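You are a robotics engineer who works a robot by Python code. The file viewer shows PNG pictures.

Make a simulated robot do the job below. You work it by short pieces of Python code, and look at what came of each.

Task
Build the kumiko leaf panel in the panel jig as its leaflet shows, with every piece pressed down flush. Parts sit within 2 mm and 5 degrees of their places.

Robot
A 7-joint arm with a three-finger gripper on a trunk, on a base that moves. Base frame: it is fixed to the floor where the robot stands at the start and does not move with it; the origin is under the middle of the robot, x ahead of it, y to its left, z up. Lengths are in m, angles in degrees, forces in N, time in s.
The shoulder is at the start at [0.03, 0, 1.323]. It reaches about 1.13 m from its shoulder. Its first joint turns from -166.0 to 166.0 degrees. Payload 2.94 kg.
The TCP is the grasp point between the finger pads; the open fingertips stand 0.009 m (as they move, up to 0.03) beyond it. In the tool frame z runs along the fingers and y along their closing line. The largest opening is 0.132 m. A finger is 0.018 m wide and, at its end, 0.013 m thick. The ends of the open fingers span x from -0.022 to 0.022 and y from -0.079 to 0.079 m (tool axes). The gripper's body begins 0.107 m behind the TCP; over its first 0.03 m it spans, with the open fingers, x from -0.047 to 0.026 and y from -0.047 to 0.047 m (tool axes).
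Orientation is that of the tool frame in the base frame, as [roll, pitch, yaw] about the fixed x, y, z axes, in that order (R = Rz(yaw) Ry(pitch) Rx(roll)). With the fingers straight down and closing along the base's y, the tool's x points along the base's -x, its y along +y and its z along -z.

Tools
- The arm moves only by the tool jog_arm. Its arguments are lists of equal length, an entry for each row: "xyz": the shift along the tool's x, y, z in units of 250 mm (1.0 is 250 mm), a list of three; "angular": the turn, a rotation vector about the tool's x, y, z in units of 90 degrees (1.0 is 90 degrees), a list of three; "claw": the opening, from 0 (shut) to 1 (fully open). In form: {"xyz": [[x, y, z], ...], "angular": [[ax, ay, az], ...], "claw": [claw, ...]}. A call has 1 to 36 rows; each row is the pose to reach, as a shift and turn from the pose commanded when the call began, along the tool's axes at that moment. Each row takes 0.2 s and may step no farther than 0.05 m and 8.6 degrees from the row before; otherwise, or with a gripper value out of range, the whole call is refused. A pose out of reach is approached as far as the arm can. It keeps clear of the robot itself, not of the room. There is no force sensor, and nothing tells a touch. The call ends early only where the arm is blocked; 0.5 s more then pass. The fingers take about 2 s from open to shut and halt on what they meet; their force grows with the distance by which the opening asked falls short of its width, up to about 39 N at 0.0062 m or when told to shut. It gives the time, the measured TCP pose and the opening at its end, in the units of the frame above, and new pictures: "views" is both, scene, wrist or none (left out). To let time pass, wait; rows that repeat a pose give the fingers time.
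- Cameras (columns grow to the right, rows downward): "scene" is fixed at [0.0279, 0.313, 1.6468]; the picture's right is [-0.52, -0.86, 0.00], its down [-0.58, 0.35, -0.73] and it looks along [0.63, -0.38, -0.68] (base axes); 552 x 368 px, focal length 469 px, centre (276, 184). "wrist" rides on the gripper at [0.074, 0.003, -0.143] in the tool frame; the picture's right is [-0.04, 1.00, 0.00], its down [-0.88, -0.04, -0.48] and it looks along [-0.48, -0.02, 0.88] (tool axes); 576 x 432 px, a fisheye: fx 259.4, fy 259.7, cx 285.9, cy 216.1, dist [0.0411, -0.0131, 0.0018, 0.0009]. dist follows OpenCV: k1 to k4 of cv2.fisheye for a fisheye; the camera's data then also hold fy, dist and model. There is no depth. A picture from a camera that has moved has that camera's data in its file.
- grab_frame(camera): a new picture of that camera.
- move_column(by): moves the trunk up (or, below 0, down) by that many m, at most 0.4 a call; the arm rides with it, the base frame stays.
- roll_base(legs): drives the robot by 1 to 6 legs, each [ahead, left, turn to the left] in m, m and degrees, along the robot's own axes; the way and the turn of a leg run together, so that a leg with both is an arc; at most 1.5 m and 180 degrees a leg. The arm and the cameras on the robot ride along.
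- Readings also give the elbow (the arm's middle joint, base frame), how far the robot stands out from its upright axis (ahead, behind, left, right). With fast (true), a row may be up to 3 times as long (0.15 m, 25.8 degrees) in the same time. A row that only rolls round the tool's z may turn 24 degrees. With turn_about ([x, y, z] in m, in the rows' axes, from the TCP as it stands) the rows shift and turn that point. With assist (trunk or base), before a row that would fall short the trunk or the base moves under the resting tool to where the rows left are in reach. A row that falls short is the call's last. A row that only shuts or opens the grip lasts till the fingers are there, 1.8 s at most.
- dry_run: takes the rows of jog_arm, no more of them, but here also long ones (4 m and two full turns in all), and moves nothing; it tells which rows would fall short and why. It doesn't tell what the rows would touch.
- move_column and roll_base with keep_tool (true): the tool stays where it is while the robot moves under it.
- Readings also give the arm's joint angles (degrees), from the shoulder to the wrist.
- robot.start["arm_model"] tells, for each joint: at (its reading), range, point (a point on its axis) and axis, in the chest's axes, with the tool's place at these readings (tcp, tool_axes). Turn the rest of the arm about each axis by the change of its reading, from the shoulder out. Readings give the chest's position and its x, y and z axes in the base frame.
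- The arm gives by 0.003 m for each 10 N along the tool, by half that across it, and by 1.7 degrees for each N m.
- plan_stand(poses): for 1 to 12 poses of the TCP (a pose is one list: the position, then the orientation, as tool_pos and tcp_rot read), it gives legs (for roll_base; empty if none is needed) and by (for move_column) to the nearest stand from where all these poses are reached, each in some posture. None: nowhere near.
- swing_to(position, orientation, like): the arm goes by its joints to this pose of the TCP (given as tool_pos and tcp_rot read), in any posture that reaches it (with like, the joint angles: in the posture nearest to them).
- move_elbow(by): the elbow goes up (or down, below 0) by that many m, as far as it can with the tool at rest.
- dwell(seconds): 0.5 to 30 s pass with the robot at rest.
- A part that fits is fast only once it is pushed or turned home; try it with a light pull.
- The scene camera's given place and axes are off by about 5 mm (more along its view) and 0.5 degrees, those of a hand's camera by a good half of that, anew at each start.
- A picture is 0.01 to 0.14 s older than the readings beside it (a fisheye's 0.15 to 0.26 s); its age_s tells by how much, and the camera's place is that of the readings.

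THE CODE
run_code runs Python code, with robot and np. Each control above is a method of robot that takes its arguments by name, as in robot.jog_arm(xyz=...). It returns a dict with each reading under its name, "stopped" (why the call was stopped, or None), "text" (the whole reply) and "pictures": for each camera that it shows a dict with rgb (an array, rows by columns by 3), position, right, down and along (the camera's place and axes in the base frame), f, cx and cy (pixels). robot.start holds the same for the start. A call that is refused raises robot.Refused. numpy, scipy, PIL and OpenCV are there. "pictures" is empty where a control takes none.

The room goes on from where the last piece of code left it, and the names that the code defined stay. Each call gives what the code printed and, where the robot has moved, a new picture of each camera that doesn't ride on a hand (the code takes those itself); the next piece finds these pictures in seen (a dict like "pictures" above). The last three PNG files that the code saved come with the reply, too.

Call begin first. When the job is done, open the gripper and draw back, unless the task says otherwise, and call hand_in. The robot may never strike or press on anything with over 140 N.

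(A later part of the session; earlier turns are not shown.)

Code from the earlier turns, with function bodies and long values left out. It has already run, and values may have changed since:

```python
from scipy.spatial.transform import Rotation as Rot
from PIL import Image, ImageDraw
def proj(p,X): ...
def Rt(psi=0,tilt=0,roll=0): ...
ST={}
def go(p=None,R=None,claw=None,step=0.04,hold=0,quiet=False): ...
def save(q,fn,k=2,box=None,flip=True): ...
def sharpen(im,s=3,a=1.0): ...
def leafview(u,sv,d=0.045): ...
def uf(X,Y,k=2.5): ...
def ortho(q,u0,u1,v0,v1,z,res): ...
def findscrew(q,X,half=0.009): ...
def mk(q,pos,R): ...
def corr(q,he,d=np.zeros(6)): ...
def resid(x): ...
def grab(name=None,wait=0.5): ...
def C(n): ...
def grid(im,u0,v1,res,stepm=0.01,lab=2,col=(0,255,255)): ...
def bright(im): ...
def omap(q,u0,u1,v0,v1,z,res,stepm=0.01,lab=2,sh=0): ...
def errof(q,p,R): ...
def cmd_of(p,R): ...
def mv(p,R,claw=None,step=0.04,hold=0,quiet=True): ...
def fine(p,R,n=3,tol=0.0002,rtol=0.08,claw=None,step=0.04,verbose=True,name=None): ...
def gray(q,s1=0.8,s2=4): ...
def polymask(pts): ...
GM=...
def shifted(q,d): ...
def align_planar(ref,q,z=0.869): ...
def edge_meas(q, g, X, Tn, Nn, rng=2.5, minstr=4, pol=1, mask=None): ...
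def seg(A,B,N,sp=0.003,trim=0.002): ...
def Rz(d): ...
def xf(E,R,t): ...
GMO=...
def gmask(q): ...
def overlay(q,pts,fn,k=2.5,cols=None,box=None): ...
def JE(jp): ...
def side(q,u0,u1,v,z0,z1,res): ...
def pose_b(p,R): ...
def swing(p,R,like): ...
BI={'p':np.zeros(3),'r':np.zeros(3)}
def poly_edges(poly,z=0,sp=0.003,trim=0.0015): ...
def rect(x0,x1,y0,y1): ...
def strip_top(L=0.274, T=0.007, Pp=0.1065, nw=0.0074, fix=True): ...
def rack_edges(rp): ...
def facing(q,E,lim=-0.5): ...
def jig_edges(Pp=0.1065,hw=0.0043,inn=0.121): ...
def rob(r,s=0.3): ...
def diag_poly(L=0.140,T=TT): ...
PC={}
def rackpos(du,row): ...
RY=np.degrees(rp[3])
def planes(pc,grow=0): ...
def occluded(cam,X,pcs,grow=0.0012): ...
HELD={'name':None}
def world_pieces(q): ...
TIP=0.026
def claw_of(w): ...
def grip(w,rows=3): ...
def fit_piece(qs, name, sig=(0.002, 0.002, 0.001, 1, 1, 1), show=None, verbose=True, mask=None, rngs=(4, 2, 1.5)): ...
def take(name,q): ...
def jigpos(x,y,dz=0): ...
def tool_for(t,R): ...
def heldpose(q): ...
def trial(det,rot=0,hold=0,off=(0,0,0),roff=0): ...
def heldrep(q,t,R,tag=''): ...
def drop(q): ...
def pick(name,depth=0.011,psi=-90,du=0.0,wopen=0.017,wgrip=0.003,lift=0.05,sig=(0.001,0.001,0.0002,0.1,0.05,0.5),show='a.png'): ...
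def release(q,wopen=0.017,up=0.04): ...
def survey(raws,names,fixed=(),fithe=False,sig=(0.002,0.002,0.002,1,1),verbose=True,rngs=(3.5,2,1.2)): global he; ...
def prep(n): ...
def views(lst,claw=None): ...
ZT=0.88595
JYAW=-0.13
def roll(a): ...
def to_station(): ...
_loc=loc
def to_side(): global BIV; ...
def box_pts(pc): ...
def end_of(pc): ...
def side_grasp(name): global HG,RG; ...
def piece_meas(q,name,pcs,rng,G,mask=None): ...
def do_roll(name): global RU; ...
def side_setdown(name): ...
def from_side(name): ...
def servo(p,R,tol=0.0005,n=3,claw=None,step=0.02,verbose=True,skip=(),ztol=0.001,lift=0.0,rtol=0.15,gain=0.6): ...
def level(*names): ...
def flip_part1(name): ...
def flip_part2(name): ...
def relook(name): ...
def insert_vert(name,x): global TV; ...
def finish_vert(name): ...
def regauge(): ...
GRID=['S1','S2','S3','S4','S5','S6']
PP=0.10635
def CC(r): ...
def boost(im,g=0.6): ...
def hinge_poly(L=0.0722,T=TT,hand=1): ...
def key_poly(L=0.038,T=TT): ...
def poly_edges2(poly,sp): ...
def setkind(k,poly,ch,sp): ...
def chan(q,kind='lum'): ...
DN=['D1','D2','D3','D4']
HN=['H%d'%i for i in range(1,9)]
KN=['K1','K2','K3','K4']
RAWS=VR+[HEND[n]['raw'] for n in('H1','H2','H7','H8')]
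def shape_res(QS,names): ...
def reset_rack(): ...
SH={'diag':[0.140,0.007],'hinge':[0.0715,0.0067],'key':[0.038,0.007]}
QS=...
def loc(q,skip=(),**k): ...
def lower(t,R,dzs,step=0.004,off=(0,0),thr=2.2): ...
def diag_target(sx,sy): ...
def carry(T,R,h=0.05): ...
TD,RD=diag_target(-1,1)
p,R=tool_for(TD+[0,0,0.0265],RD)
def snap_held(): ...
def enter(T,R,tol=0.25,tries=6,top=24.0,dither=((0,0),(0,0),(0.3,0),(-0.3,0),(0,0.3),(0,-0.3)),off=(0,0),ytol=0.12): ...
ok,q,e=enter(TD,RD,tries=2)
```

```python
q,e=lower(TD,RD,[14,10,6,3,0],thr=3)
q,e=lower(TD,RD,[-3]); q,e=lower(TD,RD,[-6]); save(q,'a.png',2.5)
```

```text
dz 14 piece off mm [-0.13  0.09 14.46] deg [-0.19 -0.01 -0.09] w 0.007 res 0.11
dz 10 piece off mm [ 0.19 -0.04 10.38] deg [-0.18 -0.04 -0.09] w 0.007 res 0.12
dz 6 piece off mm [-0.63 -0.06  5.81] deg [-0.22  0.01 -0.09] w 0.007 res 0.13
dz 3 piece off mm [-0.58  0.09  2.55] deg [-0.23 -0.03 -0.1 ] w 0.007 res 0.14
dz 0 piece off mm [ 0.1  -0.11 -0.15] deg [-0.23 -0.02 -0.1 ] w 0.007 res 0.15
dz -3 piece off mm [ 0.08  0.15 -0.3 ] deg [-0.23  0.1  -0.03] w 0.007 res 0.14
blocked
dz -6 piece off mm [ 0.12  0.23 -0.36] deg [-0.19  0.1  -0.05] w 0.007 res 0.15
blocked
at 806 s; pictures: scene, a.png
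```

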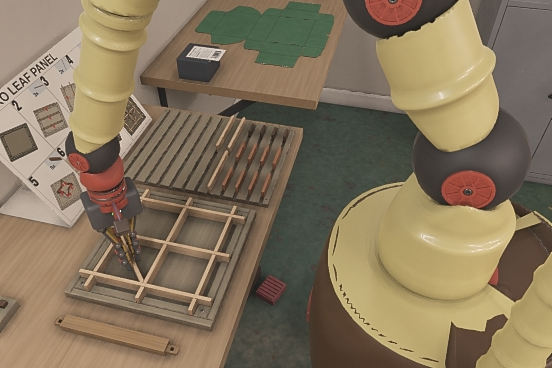

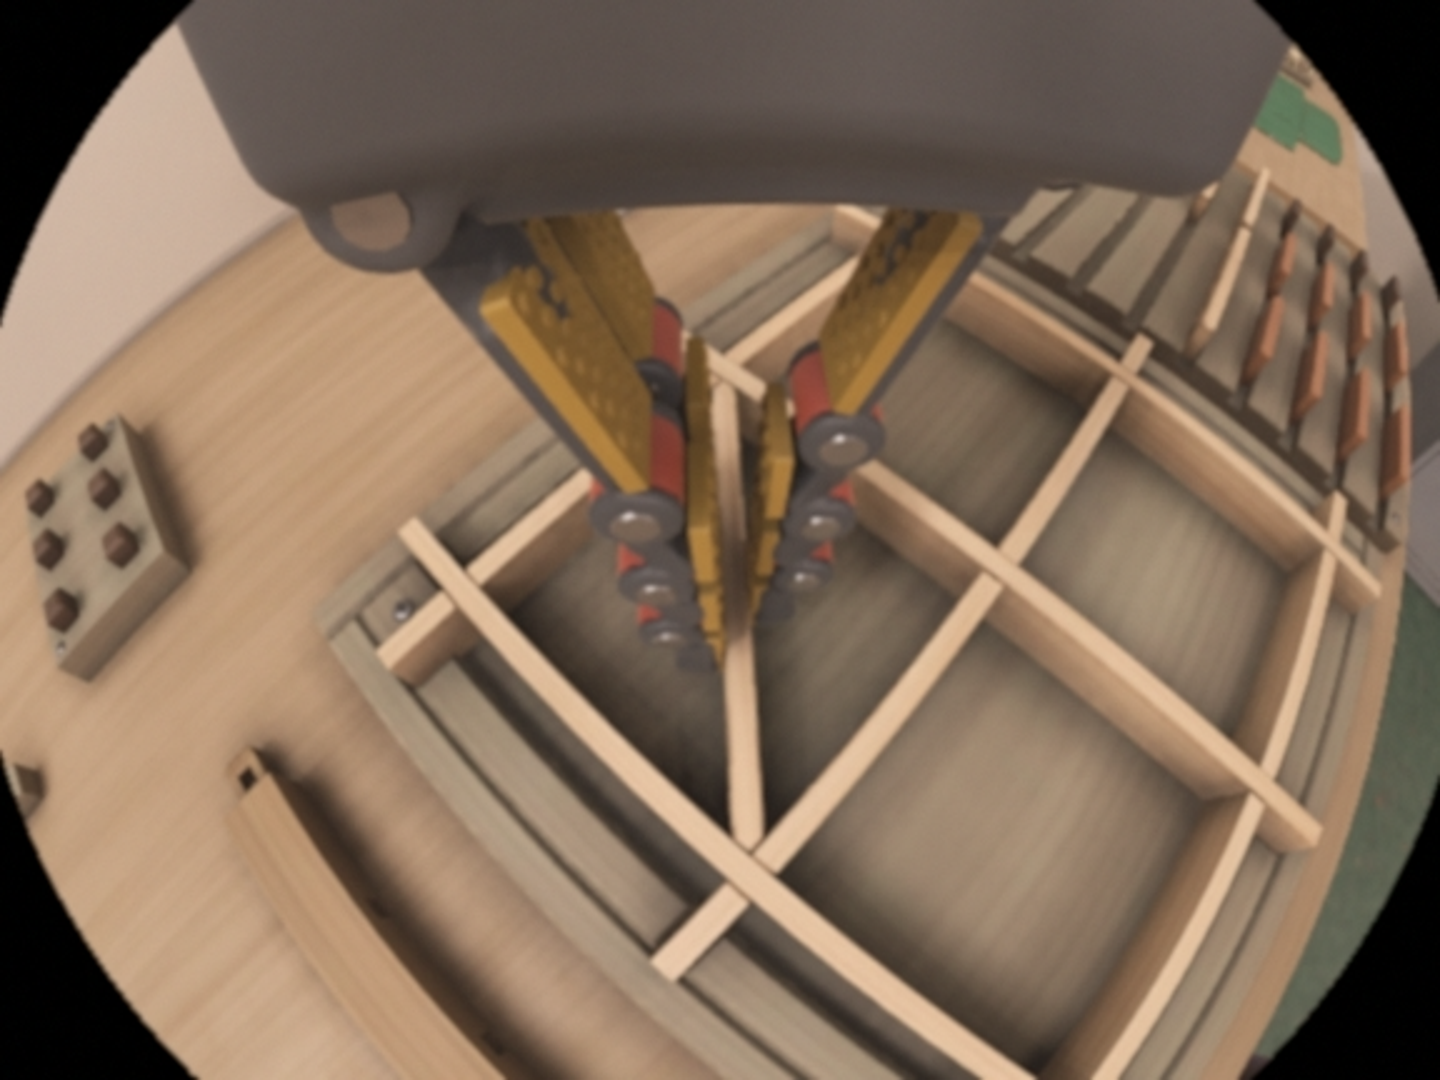

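```python
def pick(name,depth=0.011,psi=-90,du=0.0,wopen=0.017,wgrip=0.0,lift=0.045,show='a.png',tol=0.0006):
    pc=PC[name]; yaw=np.degrees(np.arctan2(pc['R'][1,0],pc['R'][0,0])); Rg=Rt(psi+yaw,0)
    t=pc['t']+pc['R']@np.array([du,0,0])
    mv(t+[0,0,TIP+0.03],Rg,claw=claw_of(wopen),hold=1)
    for i in range(8):
        if abs(ST['r']['gripper_width']-wopen)<0.002: break
        grip(wopen,1)
    q=servo(t+[0,0,TIP+0.004],Rg,n=2,tol=0.001,ztol=0.0015,rtol=0.4,verbose=False)
    q0=servo(t+[0,0,TIP-depth],Rg,n=5,tol=tol,ztol=0.0006,rtol=0.4,step=0.008,verbose=False); print('at grasp',errof(q0,t+[0,0,TIP-depth],Rg),'n',q0['n'],'res %.2f'%q0['res'])
    grip(wgrip); q1=loc(grab(wait=1.0),skip=[name]); take(name,q1); snap_held(); print('w',q1['w'],'held',HELD['t'],'n',q1['n'])
    assert 0.005<q1['w']<0.009
    mv(t+[0,0,TIP+0.005],Rg,step=0.008); mv(t+[0,0,TIP+lift],Rg,step=0.02)
    q=loc(grab()); fit_piece(q,name,sig=(0.001,0.00003,0.0001,0.01,0.02,0.01),show=show); ST['q0']=q0
    return q
def do_diag(name,sx,sy):
    global TD,RD
    mv([0.60,0.60,0.96],Rt(-90,0),claw=claw_of(0.017))
    q=pick(name); TD,RD=diag_target(sx,sy); carry(TD,RD)
    ok,q,e=enter(TD,RD,tries=6)
    if not ok: save(q,'b.png',2.5); return False
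    q,e=lower(TD,RD,[12,6,2,-1],thr=3); q,e=lower(TD,RD,[-5]); save(q,'b.png',2.5)
    if e[2]<0.7:
        release(q); PC[name]['t']=TD.copy(); PC[name]['R']=RD.copy(); PC[name].pop('loose'); return True
    return False
release(q); PC['D1']['t']=TD.copy(); PC['D1']['R']=RD.copy(); PC['D1'].pop('loose')
print(do_diag('D2',1,1))
```

```text
at grasp (array([-0.0001, -0.0001, -0.0004]), array([ 0.3107, -0.1237, -0.2451])) n 564 res 0.24
w 0.0067 held [-0.      0.0002  0.0155] n 541
fit D2 n 36 res 0.39 d [-0.47 -0.04  0.03] [-0. -0.  0.] sd [0.15 0.03 0.1 ] [0.01 0.02 0.01] t [0.0004 0.0002 0.0154]
try 0 hover piece off mm [ 0.43 -0.21 26.  ] deg [ 0.23  0.02 -0.11] w 0.0067 res 0.21
dz 21.5 piece off mm [ 0.81  0.33 22.68] deg [ 0.24 -0.09 -0.1 ] w 0.0067 res 0.20
dz 18.5 piece off mm [ 0.52  0.06 21.31] deg [ 0.22 -0.55  0.04] w 0.0067 res 0.20
blocked
try 1 hover piece off mm [ 0.21 -0.29 26.  ] deg [ 0.14 -0.15 -0.05] w 0.0067 res 0.19
dz 21.5 piece off mm [-0.27  0.25 21.52] deg [ 0.2  -0.13 -0.04] w 0.0067 res 0.19
dz 18.5 piece off mm [-0.36 -0.02 18.02] deg [ 0.2  -0.11 -0.06] w 0.0067 res 0.17
dz 12 piece off mm [-0.34 -0.05 12.13] deg [ 0.19 -0.13 -0.05] w 0.0067 res 0.18
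dz 6 piece off mm [-0.52  0.15  5.41] deg [ 0.17 -0.1  -0.1 ] w 0.0067 res 0.19
dz 2 piece off mm [-0.74  0.02  1.73] deg [ 0.2  -0.03 -0.02] w 0.0067 res 0.21
dz -1 piece off mm [-0.41  0.26 -0.12] deg [ 0.18  0.36 -0.  ] w 0.0067 res 0.21
dz -5 piece off mm [-0.12  0.02 -0.94] deg [ 0.18  0.41 -0.07] w 0.0067 res 0.22
blocked
True
at 861 s; pictures: scene, a.png, b.png
```

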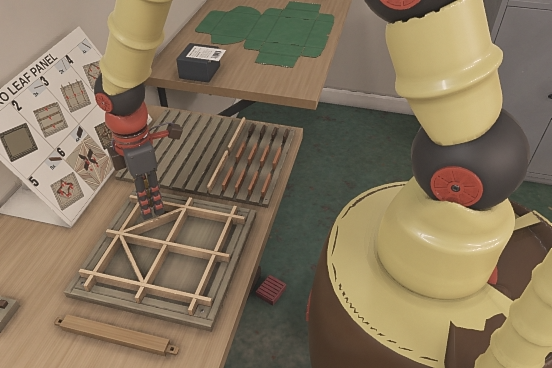

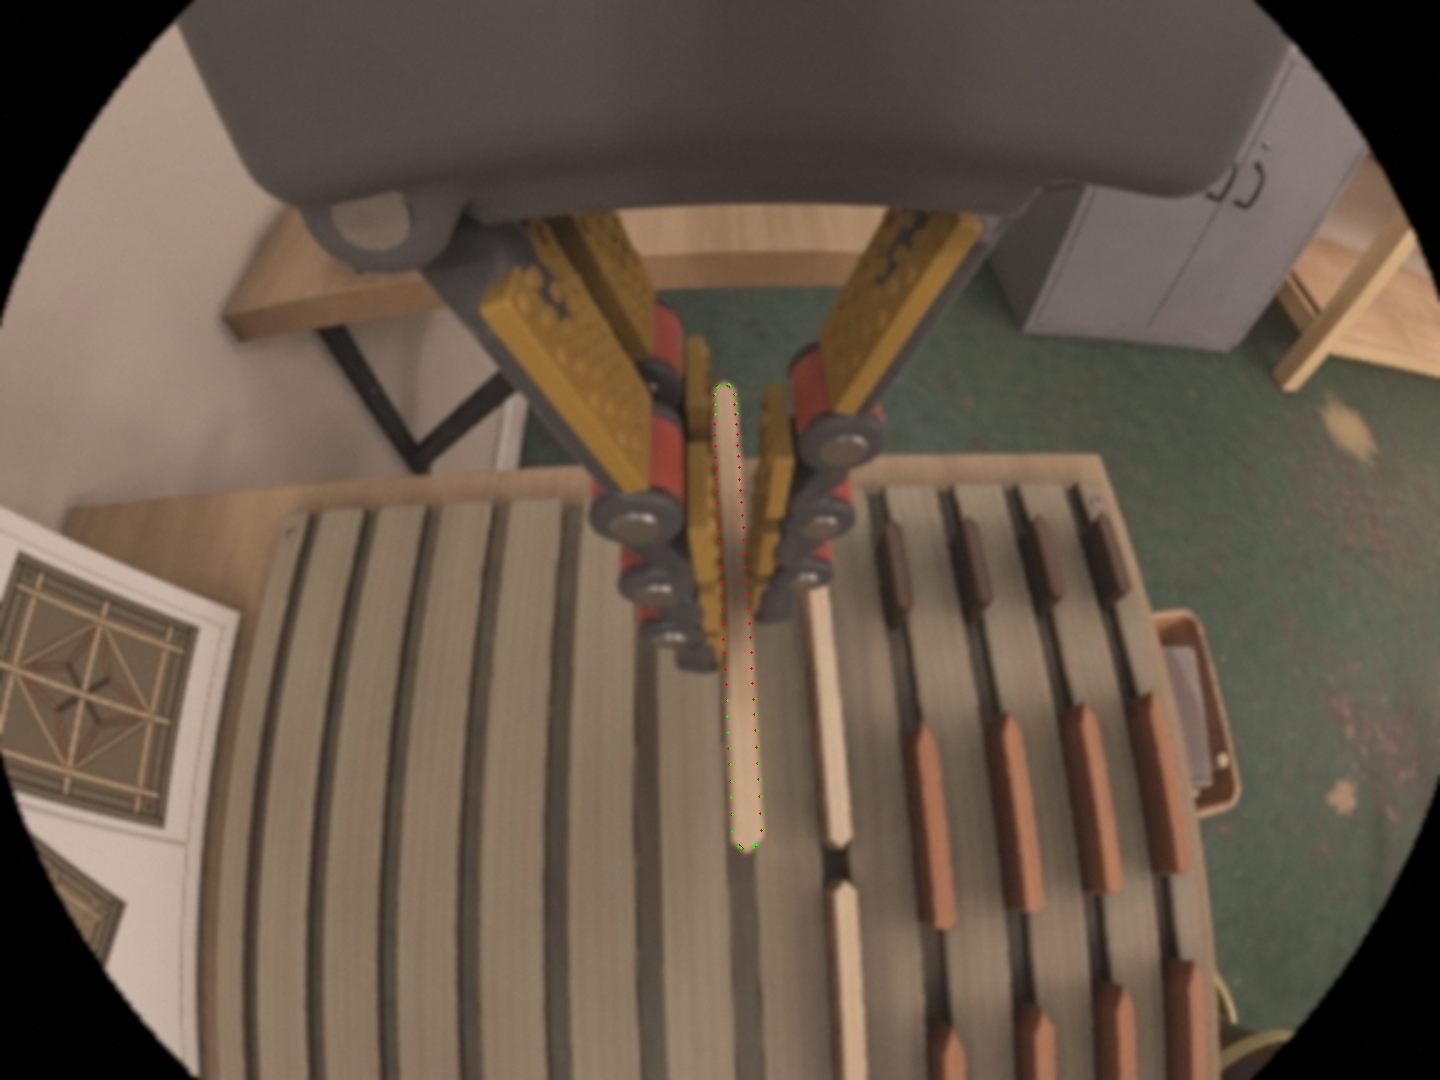

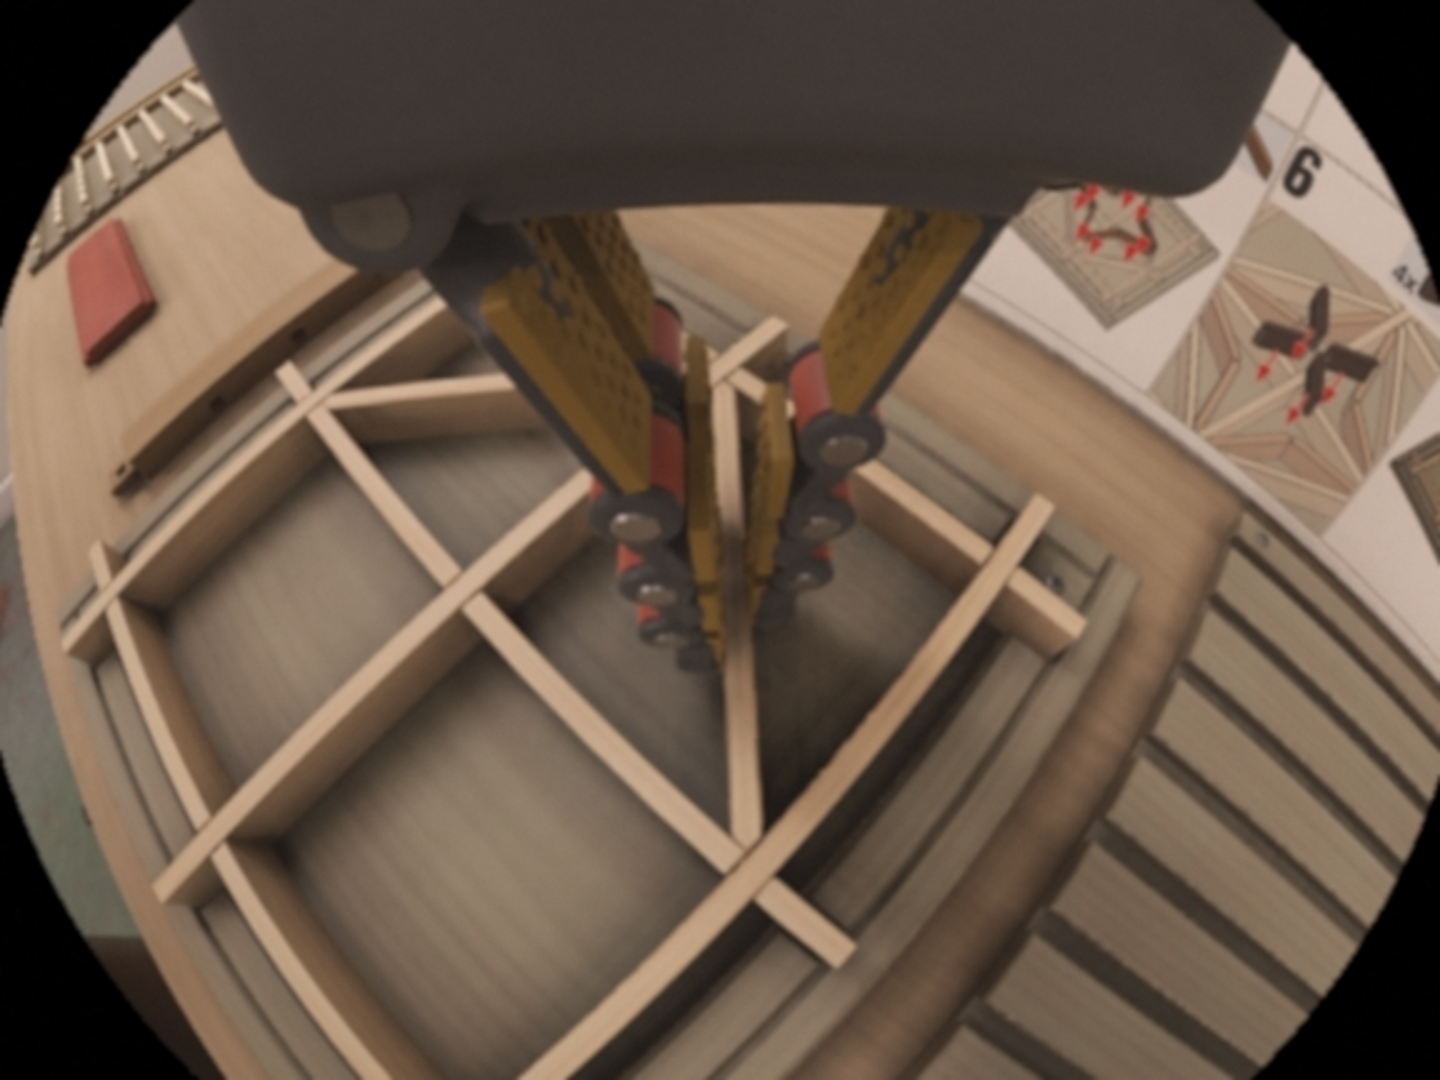

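```python
import functools
_enter=enter
def enter(T,R,**k):
    k.setdefault('off',(-0.25,0)); return _enter(T,R,**k)
ok=do_diag('D3',-1,-1); print(ok)
if ok: print(do_diag('D4',1,-1))
```

```text
at grasp (array([-0.0001,  0.0003,  0.0001]), array([-0.1105, -0.3029,  0.1189])) n 356 res 0.16
w 0.0069 held [0.0004 0.0002 0.015 ] n 332
fit D3 n 33 res 0.38 d [-0.07 -0.04  0.05] [-0. -0.  0.] sd [0.15 0.03 0.1 ] [0.01 0.02 0.01] t [0.0005 0.0002 0.0149]
try 0 hover piece off mm [-0.34 -0.16 25.33] deg [ 0.02  0.11 -0.08] w 0.0069 res 0.17
dz 21.5 piece off mm [ 0.15  0.06 20.78] deg [-0.08  0.14 -0.1 ] w 0.0069 res 0.20
dz 18.5 piece off mm [-0.03 -0.51 18.17] deg [-0.06  0.06 -0.08] w 0.0069 res 0.23
dz 12 piece off mm [-0.04  0.08 11.82] deg [-0.07  0.11 -0.13] w 0.0069 res 0.15
dz 6 piece off mm [-0.2   0.05  5.75] deg [-0.01  0.16 -0.09] w 0.0069 res 0.15
dz 2 piece off mm [-0.14 -0.02  1.94] deg [ 0.01  0.1  -0.11] w 0.0069 res 0.17
dz -1 piece off mm [-0.35 -0.27 -0.45] deg [-0.07  0.02 -0.07] w 0.0069 res 0.16
dz -5 piece off mm [-0.28 -0.27 -0.54] deg [-0.01  0.02 -0.05] w 0.0069 res 0.17
blocked
True
at grasp (array([0.0005, 0.0003, 0.0003]), array([ 0.1331, -0.0048,  0.1482])) n 410 res 0.22
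w 0.0067 held [-0.0005  0.0002  0.0158] n 396
fit D4 n 36 res 0.36 d [-0.45 -0.05  0.03] [-0. -0.  0.] sd [0.13 0.03 0.1 ] [0.01 0.02 0.01] t [-0.0001  0.0001  0.0158]
try 0 hover piece off mm [ 0.02  0.12 25.74] deg [0.24 0.08 0.05] w 0.0067 res 0.13
dz 21.5 piece off mm [-0.47  0.29 22.12] deg [0.27 0.09 0.07] w 0.0067 res 0.12
dz 18.5 piece off mm [-0.56  0.33 18.37] deg [0.28 0.1  0.13] w 0.0067 res 0.17
dz 12 piece off mm [-0.39  0.17 11.81] deg [0.25 0.13 0.08] w 0.0067 res 0.15
dz 6 piece off mm [-0.51  0.06  6.12] deg [0.22 0.18 0.09] w 0.0067 res 0.19
dz 2 piece off mm [-0.21 -0.21  2.54] deg [0.2  0.2  0.09] w 0.0067 res 0.21
dz -1 piece off mm [-0.05  0.43 -0.55] deg [0.28 0.03 0.07] w 0.0067 res 0.18
dz -5 piece off mm [-0.09  0.5  -0.65] deg [0.22 0.03 0.07] w 0.0067 res 0.18
blocked
True
at 933 s; pictures: scene, a.png, b.png
```

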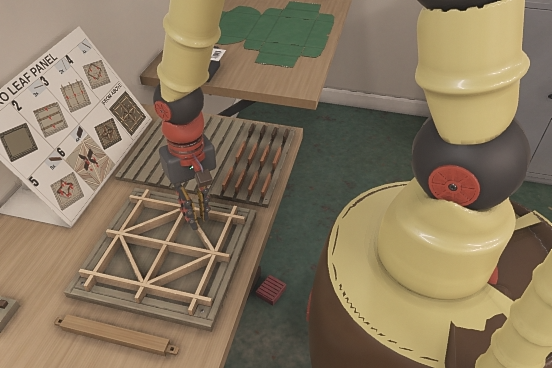

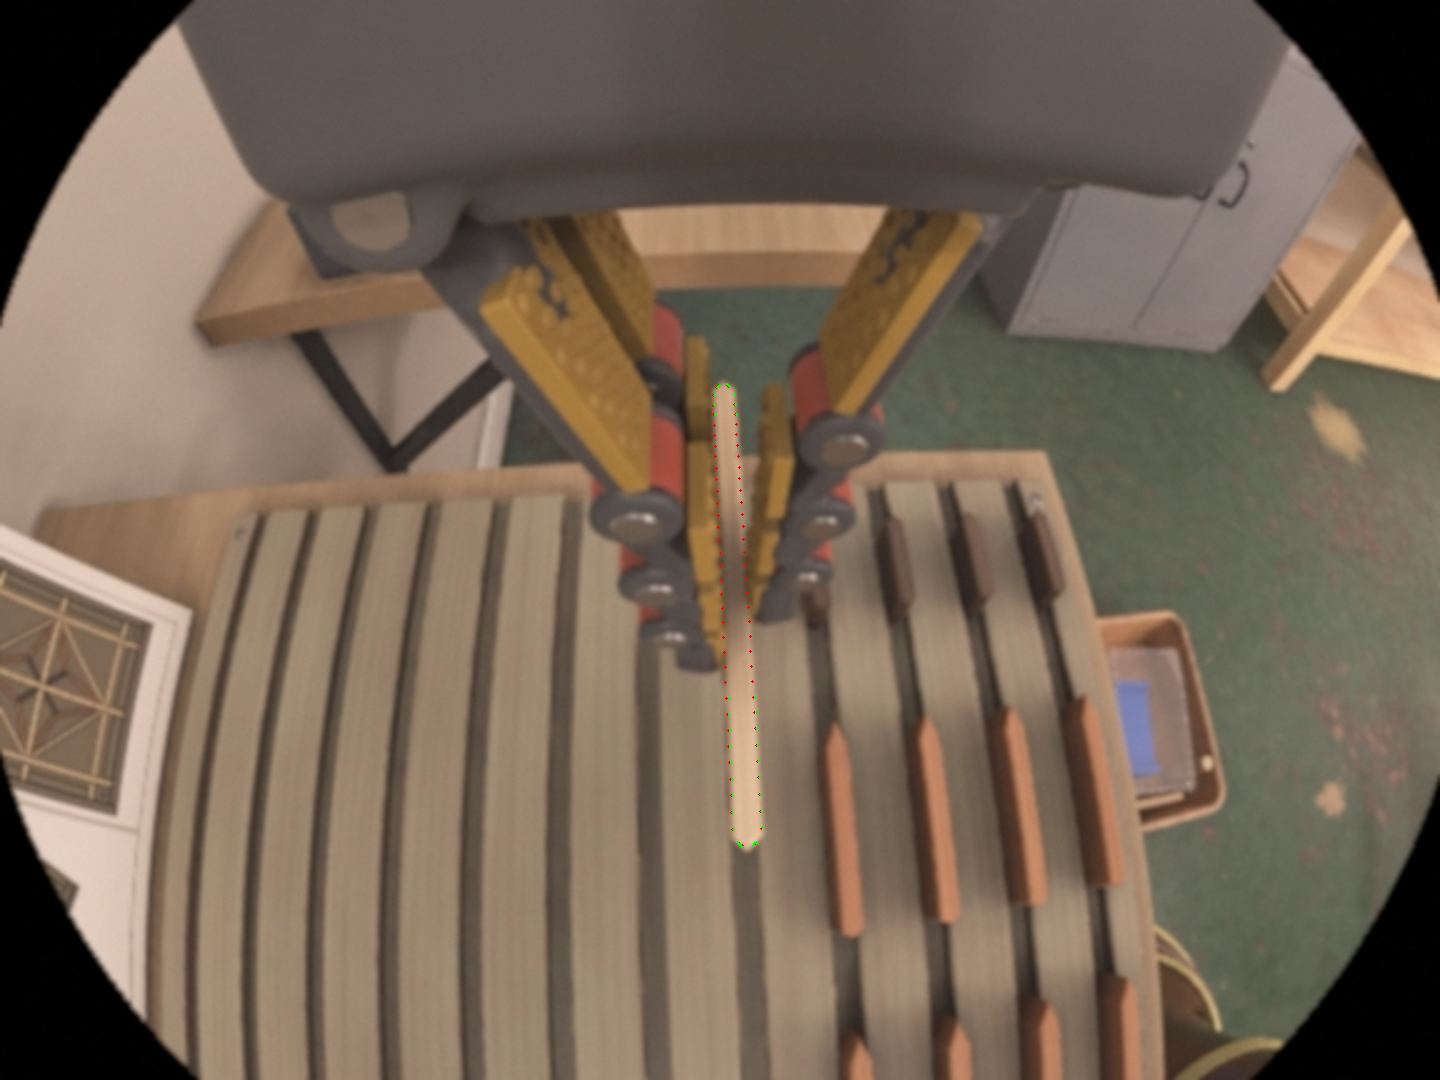

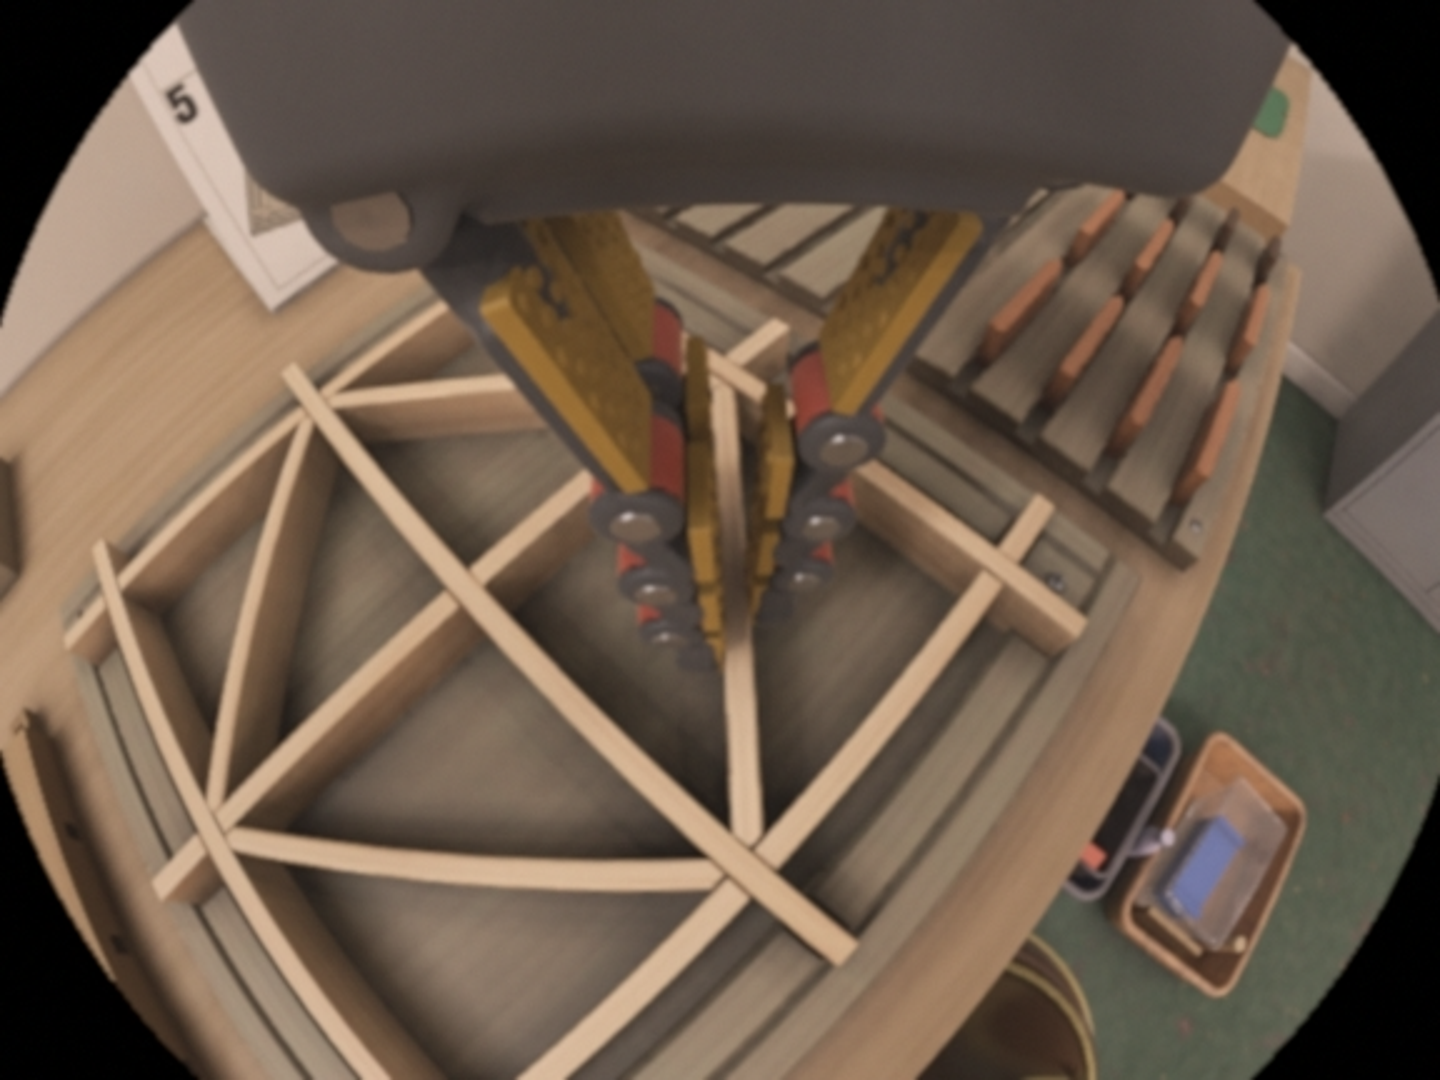

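```python
BI['r'][2]=0
V5=views([(0.04,0.0,0.93,-90),(0.0,-0.04,0.93,-160),(0.03,0.03,0.93,-45),(0,0.05,0.93,0),(-0.03,0.03,0.93,45),(-0.05,0.0,0.93,90),(-0.03,-0.03,0.93,135)],claw=1.0)
QS=survey(V5,GRID+DN); 
Image.fromarray(omap(QS[3],0.23,0.47,0.49,0.73,ZT,0.0002)).save('a.png')
level(*GRID,*DN); regauge()
for n in GRID+DN: prep(n)
```

```text
res 0.14 n 5345
   S1 jig xyz mm [106.57   0.07   0.03] yaw 90.11 slope 0.17
   S2 jig xyz mm [-0.01  0.39 -0.04] yaw 90.02 slope -0.07
   S3 jig xyz mm [-106.41    0.69   -0.19] yaw 90.16 slope -0.28
   S4 jig xyz mm [  -1.08 -106.31   -0.09] yaw 0.33 slope 0.53
   S5 jig xyz mm [-0.16  0.43 -0.02] yaw 0.01 slope 0.11
   S6 jig xyz mm [  0.21 106.81  -0.1 ] yaw 0.06 slope -0.10
   D1 jig xyz mm [-53.52  53.72  -0.56] yaw 44.95 slope 0.01
   D2 jig xyz mm [53.44 53.35 -0.32] yaw 135.07 slope -0.06
   D3 jig xyz mm [-53.1  -52.85  -0.15] yaw 135.25 slope -0.26
   D4 jig xyz mm [ 52.68 -52.71  -0.28] yaw 44.94 slope -0.06
regauge [-0.1465  0.3458  0.    ] 0.1150215882117062
   S1 jig xyz mm [106.72  -0.49   0.  ] yaw 90.00 slope 0.00
   S2 jig xyz mm [0.14 0.04 0.  ] yaw 89.90 slope 0.00
   S3 jig xyz mm [-106.26    0.55    0.  ] yaw 90.05 slope 0.00
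   S4 jig xyz mm [  -1.15 -106.66    0.  ] yaw 0.21 slope 0.00
   S5 jig xyz mm [-0.01  0.09  0.  ] yaw -0.11 slope 0.00
   S6 jig xyz mm [  0.57 106.46   0.  ] yaw -0.05 slope 0.00
   D1 jig xyz mm [-53.26  53.48   0.  ] yaw 44.84 slope 0.00
   D2 jig xyz mm [53.69 52.9   0.  ] yaw 134.96 slope 0.00
   D3 jig xyz mm [-53.06 -53.09   0.  ] yaw 135.14 slope 0.00
   D4 jig xyz mm [ 52.73 -53.16   0.  ] yaw 44.83 slope 0.00
at 953 s; pictures: scene, a.png
```

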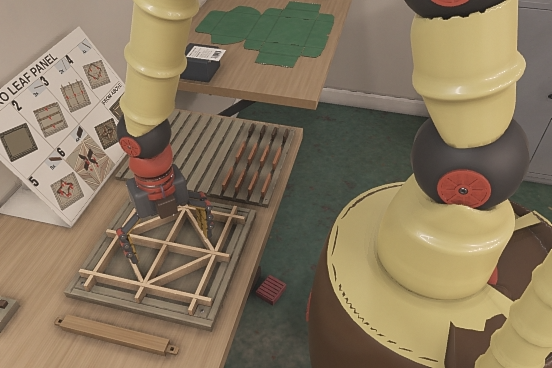

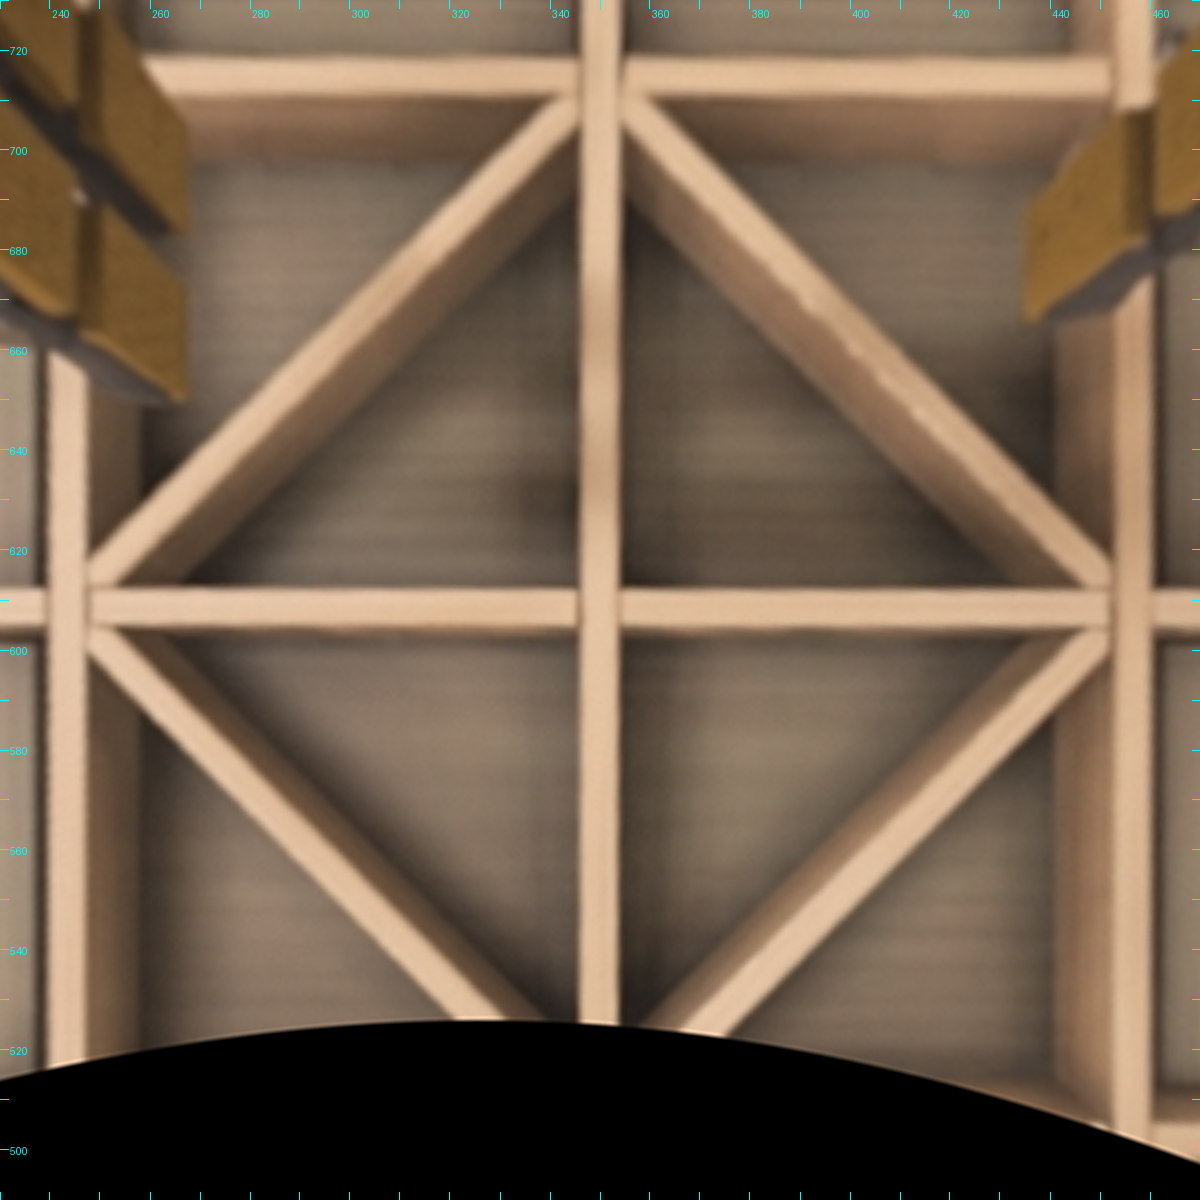

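```python
for n,(x,y) in dict(S1=(PP,0),S2=(0.0001,0),S3=(-PP,0),S4=(0,-PP),S5=(0,0),S6=(0,PP)).items():
    PC[n]['t']=jigpos(x,y); PC[n]['R']=Rz(JYAW+(90 if n in('S1','S2','S3') else 0))
QS=survey(V5,DN,fixed=GRID,sig=(0.0005,0.0005,0.0001,0.02,0.2)); level(*DN)
c0=0.0035; leg=PP-0.007-0.0035*np.sqrt(2); rin=leg*(1-np.sqrt(0.5)); LH=rin/np.sin(np.radians(22.5)); LK=rin*np.sqrt(2); print(leg,rin,LH,LK)
def hinge_target(k,typ):
    I=np.array([c0+rin,c0+rin,0]); yaw=-22.5 if typ=='A' else 112.5
    c=I+Rz(yaw)@np.array([LH/2,0,0]); c=Rz(90*k)@c
    return jigpos(c[0],c[1]),Rz(JYAW+yaw+90*k)
def key_target(k):
    c=Rz(90*k)@np.array([c0+rin/2,c0+rin/2,0]); return jigpos(c[0],c[1]),Rz(JYAW+225+90*k)
mv([0.50,0.56,0.96],Rt(0,0),claw=claw_of(0.017)); mv([0.58,0.55,0.96],Rt(-90,0))
q=pick('H1',depth=0.006,du=0.003,lift=0.045); save(ST['q0'],'b.png',5,box=(200,100,380,280))
```

```text
res 0.14 n 5278
   D1 jig xyz mm [-53.13  53.36  -0.05] yaw 44.93 slope 0.00
   D2 jig xyz mm [53.48 52.68 -0.03] yaw 135.05 slope -0.00
   D3 jig xyz mm [-53.04 -53.06  -0.01] yaw 135.18 slope -0.00
   D4 jig xyz mm [ 52.54 -52.98  -0.03] yaw 44.95 slope -0.00
0.09440025253169416 0.027649193820810665 0.07225082530991994 0.03910186489007282
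at grasp (array([ 0.0003,  0.0002, -0.    ]), array([ 0.2595, -0.2323, -0.1892])) n 197 res 0.17
w 0.0067 held [0.0027 0.0002 0.0202] n 186
fit H1 n 11 res 0.48 d [-2.96 -0.02  0.  ] [-0.  0.  0.] sd [0.2  0.03 0.1 ] [0.01 0.02 0.01] t [0.0057 0.0002 0.0202]
at 971 s; pictures: scene, a.png, b.png
```

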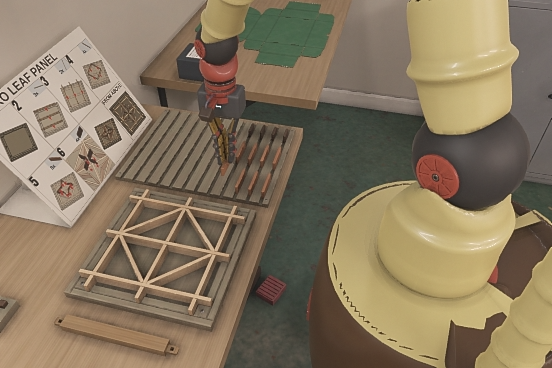

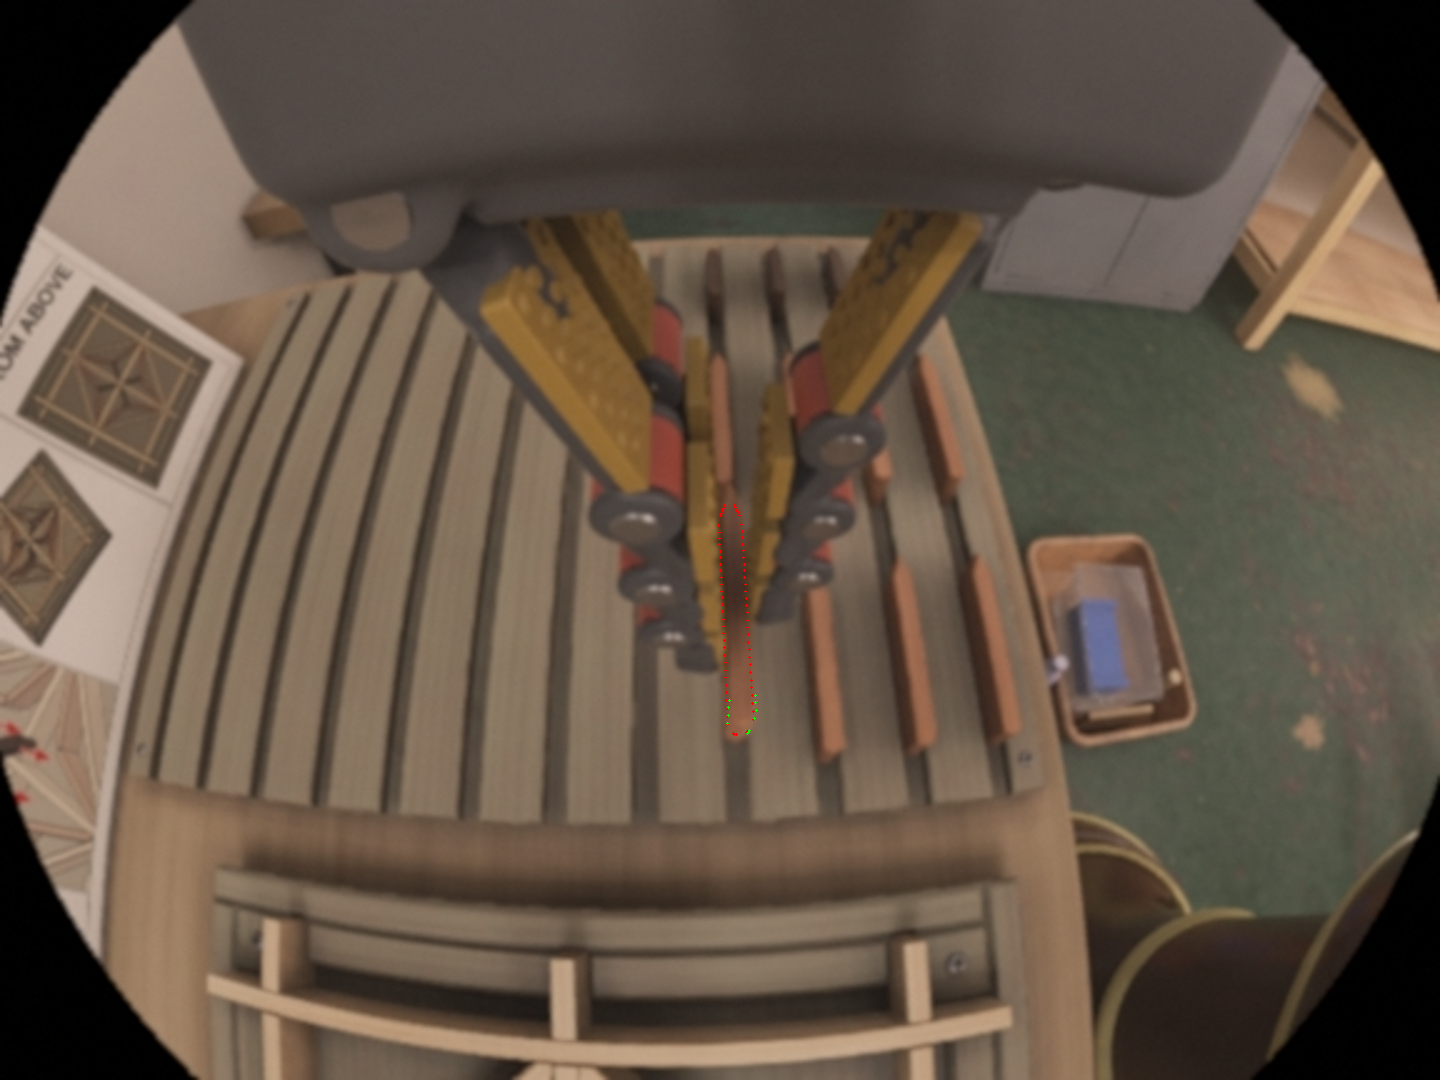

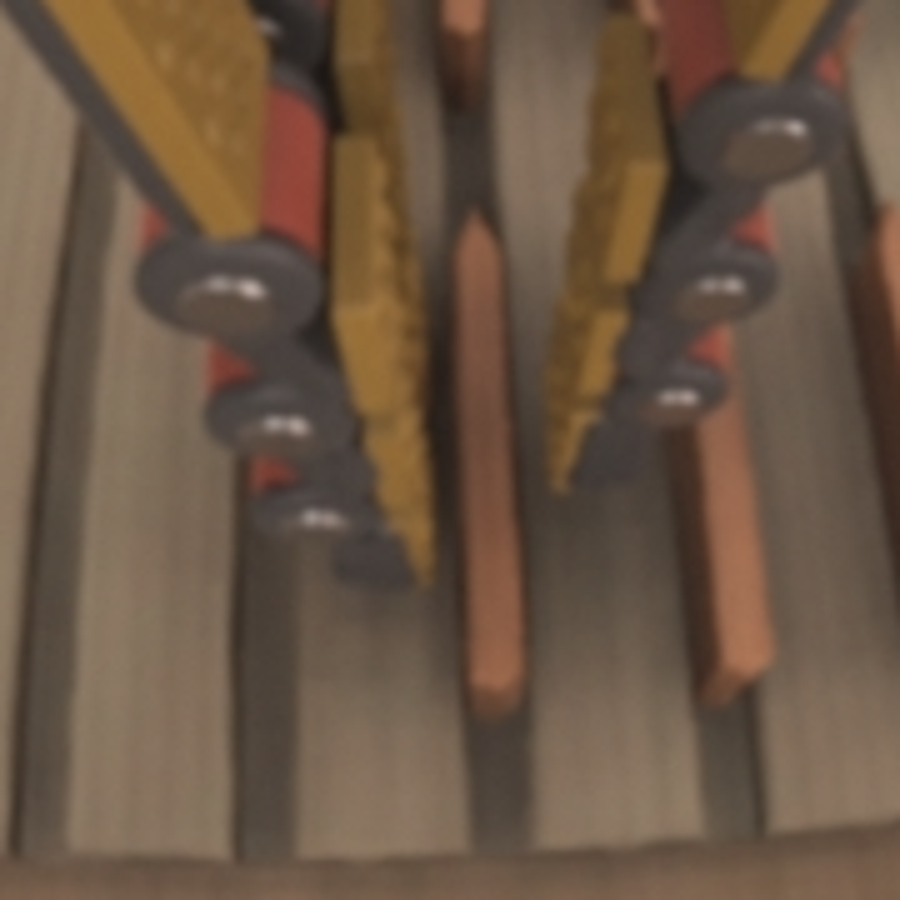

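```python
GMS=GM&~polymask([(690,215),(780,215),(770,400),(756,560),(756,640),(770,720),(712,720),(715,600),(700,400)])
def gmask(q): return GMO if q['w']>0.1 else GMS if 0.015<q['w']<0.03 else GM
HELD['t'][0]=0.0027
def zoomheld(q,fn,name=None):
    pc=world_pieces(q)[name or HELD['name']]
    overlay(q,[proj(q,box_pts(pc))[::2]],fn,k=8,box=(620,440,860,800))
zoomheld(q,'a.png')
q0=ST['q0']; HELD['name']=None; qq=loc(CC(q0['raw']),verbose=True); print(qq['tp']-q0['tp']); fit_piece(qq,'H1',sig=(0.001,0.001,0.0001,0.01,0.02,0.2)); zoomheld(qq,'b.png','H1'); HELD['name']='H1'
```

```text
loc n 331 res 0.20 d [ 0.43 -0.47 -0.21] [ 0.01 -0.01 -0.07] tp [0.5878 0.5522 0.8998]
[ 0.0001 -0.0001 -0.0001]
fit H1 n 73 res 0.23 d [-0.25  0.03 -0.01] [ 0.   -0.    0.04] sd [0.12 0.04 0.1 ] [0.01 0.02 0.1 ] t [0.5848 0.5526 0.8799]
at 971 s; pictures: a.png, b.png
```

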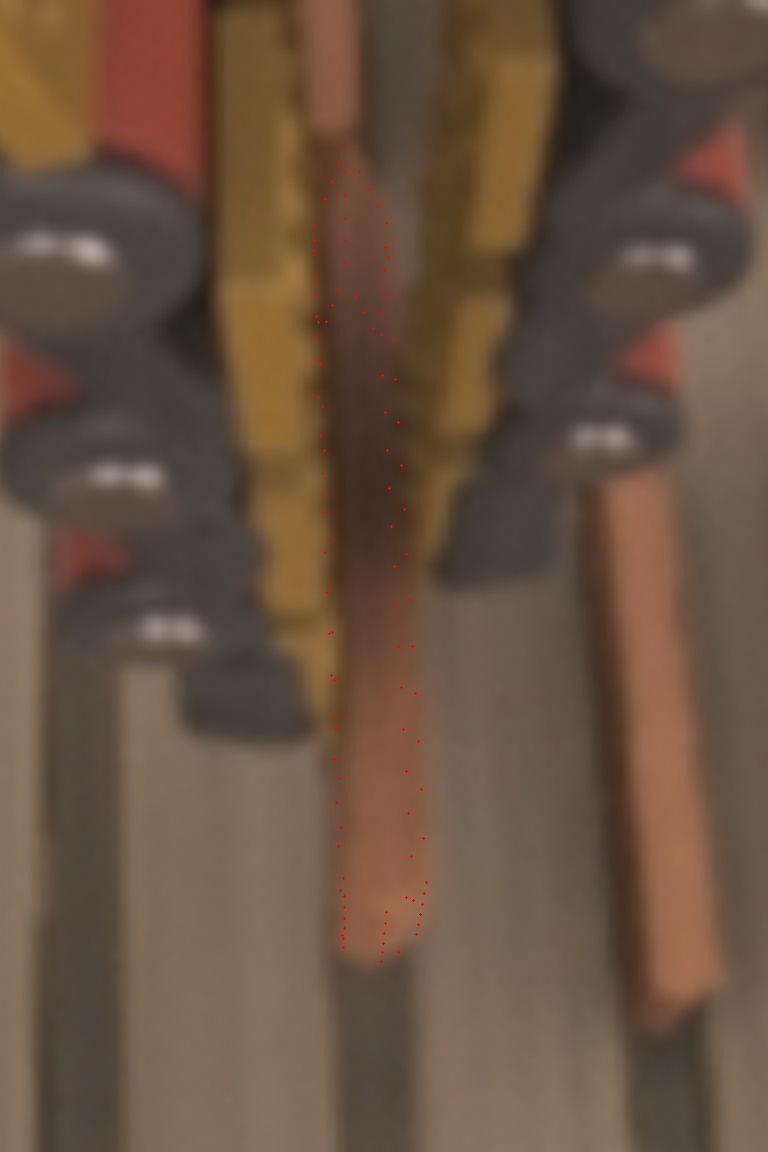

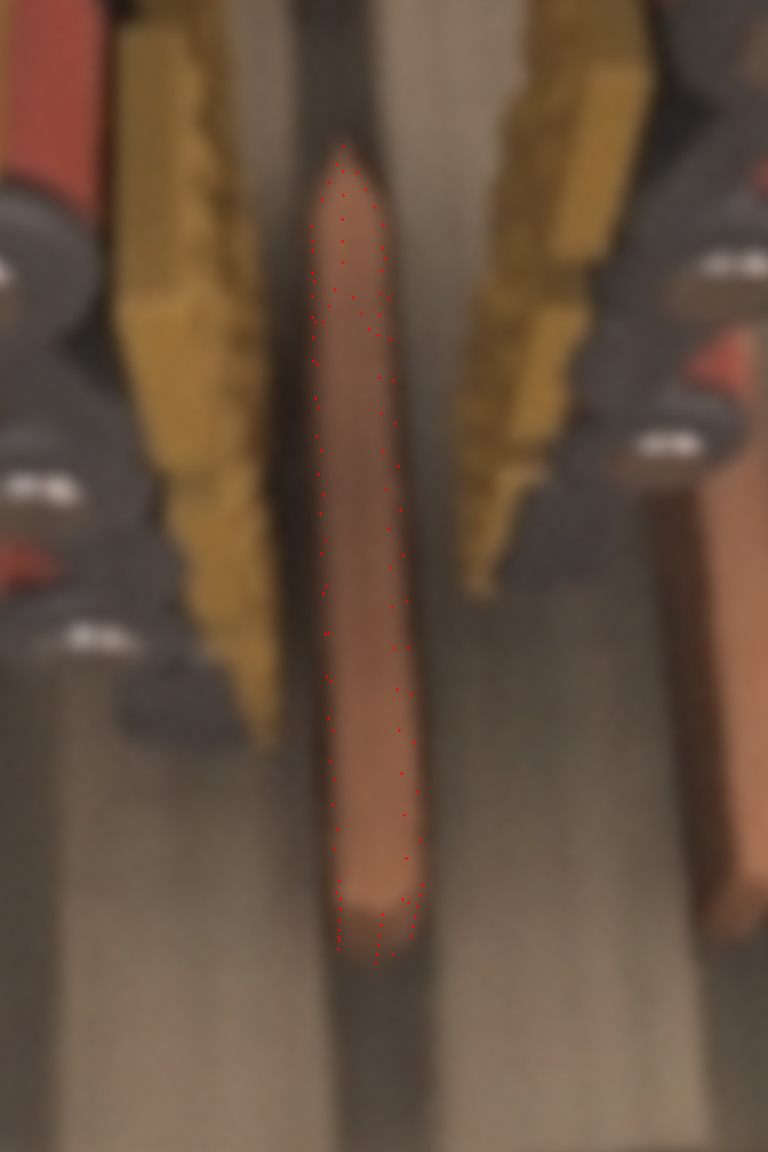

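```python
HELD['t'][0]=0.0029; TIPR=0.0273
def pose_off(T,R,dx,dy,dyaw,dz):
    # offsets in mm along the piece; yaw about the sharp tip
    Rn=R@Rz(dyaw); tip=T+R@np.array([0.036+dx/1000,dy/1000,0]); return tip-Rn@np.array([0.036,0,0])+[0,0,dz/1000],Rn
def mvheld(T,R,step=0.004,tag='',Tn=None):
    p,Rr=tool_for(T,R); mv(p,Rr,step=step); q=loc(grab(),sp=0.001); e,er=heldrep(q,*(Tn or (T,R)),tag); return q,e,er
def servoheld(T,R,tol=0.25,n=8,rtol=0.15,ztol=0.0007):
    p,Rr=tool_for(T,R); return servo(p,Rr,tol=tol/1000,n=n,rtol=rtol,verbose=False,ztol=ztol,step=0.005)
TH,RH=hinge_target(0,'A'); carry(TH,RH)
q=servoheld(*pose_off(TH,RH,-1.8,0,0,26),tol=0.35); heldrep(q,TH,RH,'hover')
zs=(TIPR-HELD['t'][2])*1000+0.9; print(zs)
for dz in(21,15,zs+1):
    q,e,er=mvheld(*pose_off(TH,RH,-1.8,0,0,dz),tag='dz %.1f'%dz,Tn=(TH,RH))
    if e[2]-dz>1.5: print('blocked'); break
save(q,'a.png',2.5); zoomheld(q,'b.png')
```

```text
hover piece off mm [-1.73  0.42 25.49] deg [ 0.11 -0.05 -0.08] w 0.0067 res 0.14
7.957987353370467
dz 21.0 piece off mm [-1.82 -0.12 21.03] deg [ 0.12 -0.12 -0.07] w 0.0067 res 0.15
dz 15.0 piece off mm [-2.47 -0.55 14.97] deg [ 0.13 -0.07 -0.09] w 0.0067 res 0.15
dz 9.0 piece off mm [-2.75 -0.06  8.88] deg [ 0.12 -0.03 -0.08] w 0.0067 res 0.15
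at 981 s; pictures: scene, a.png, b.png
```

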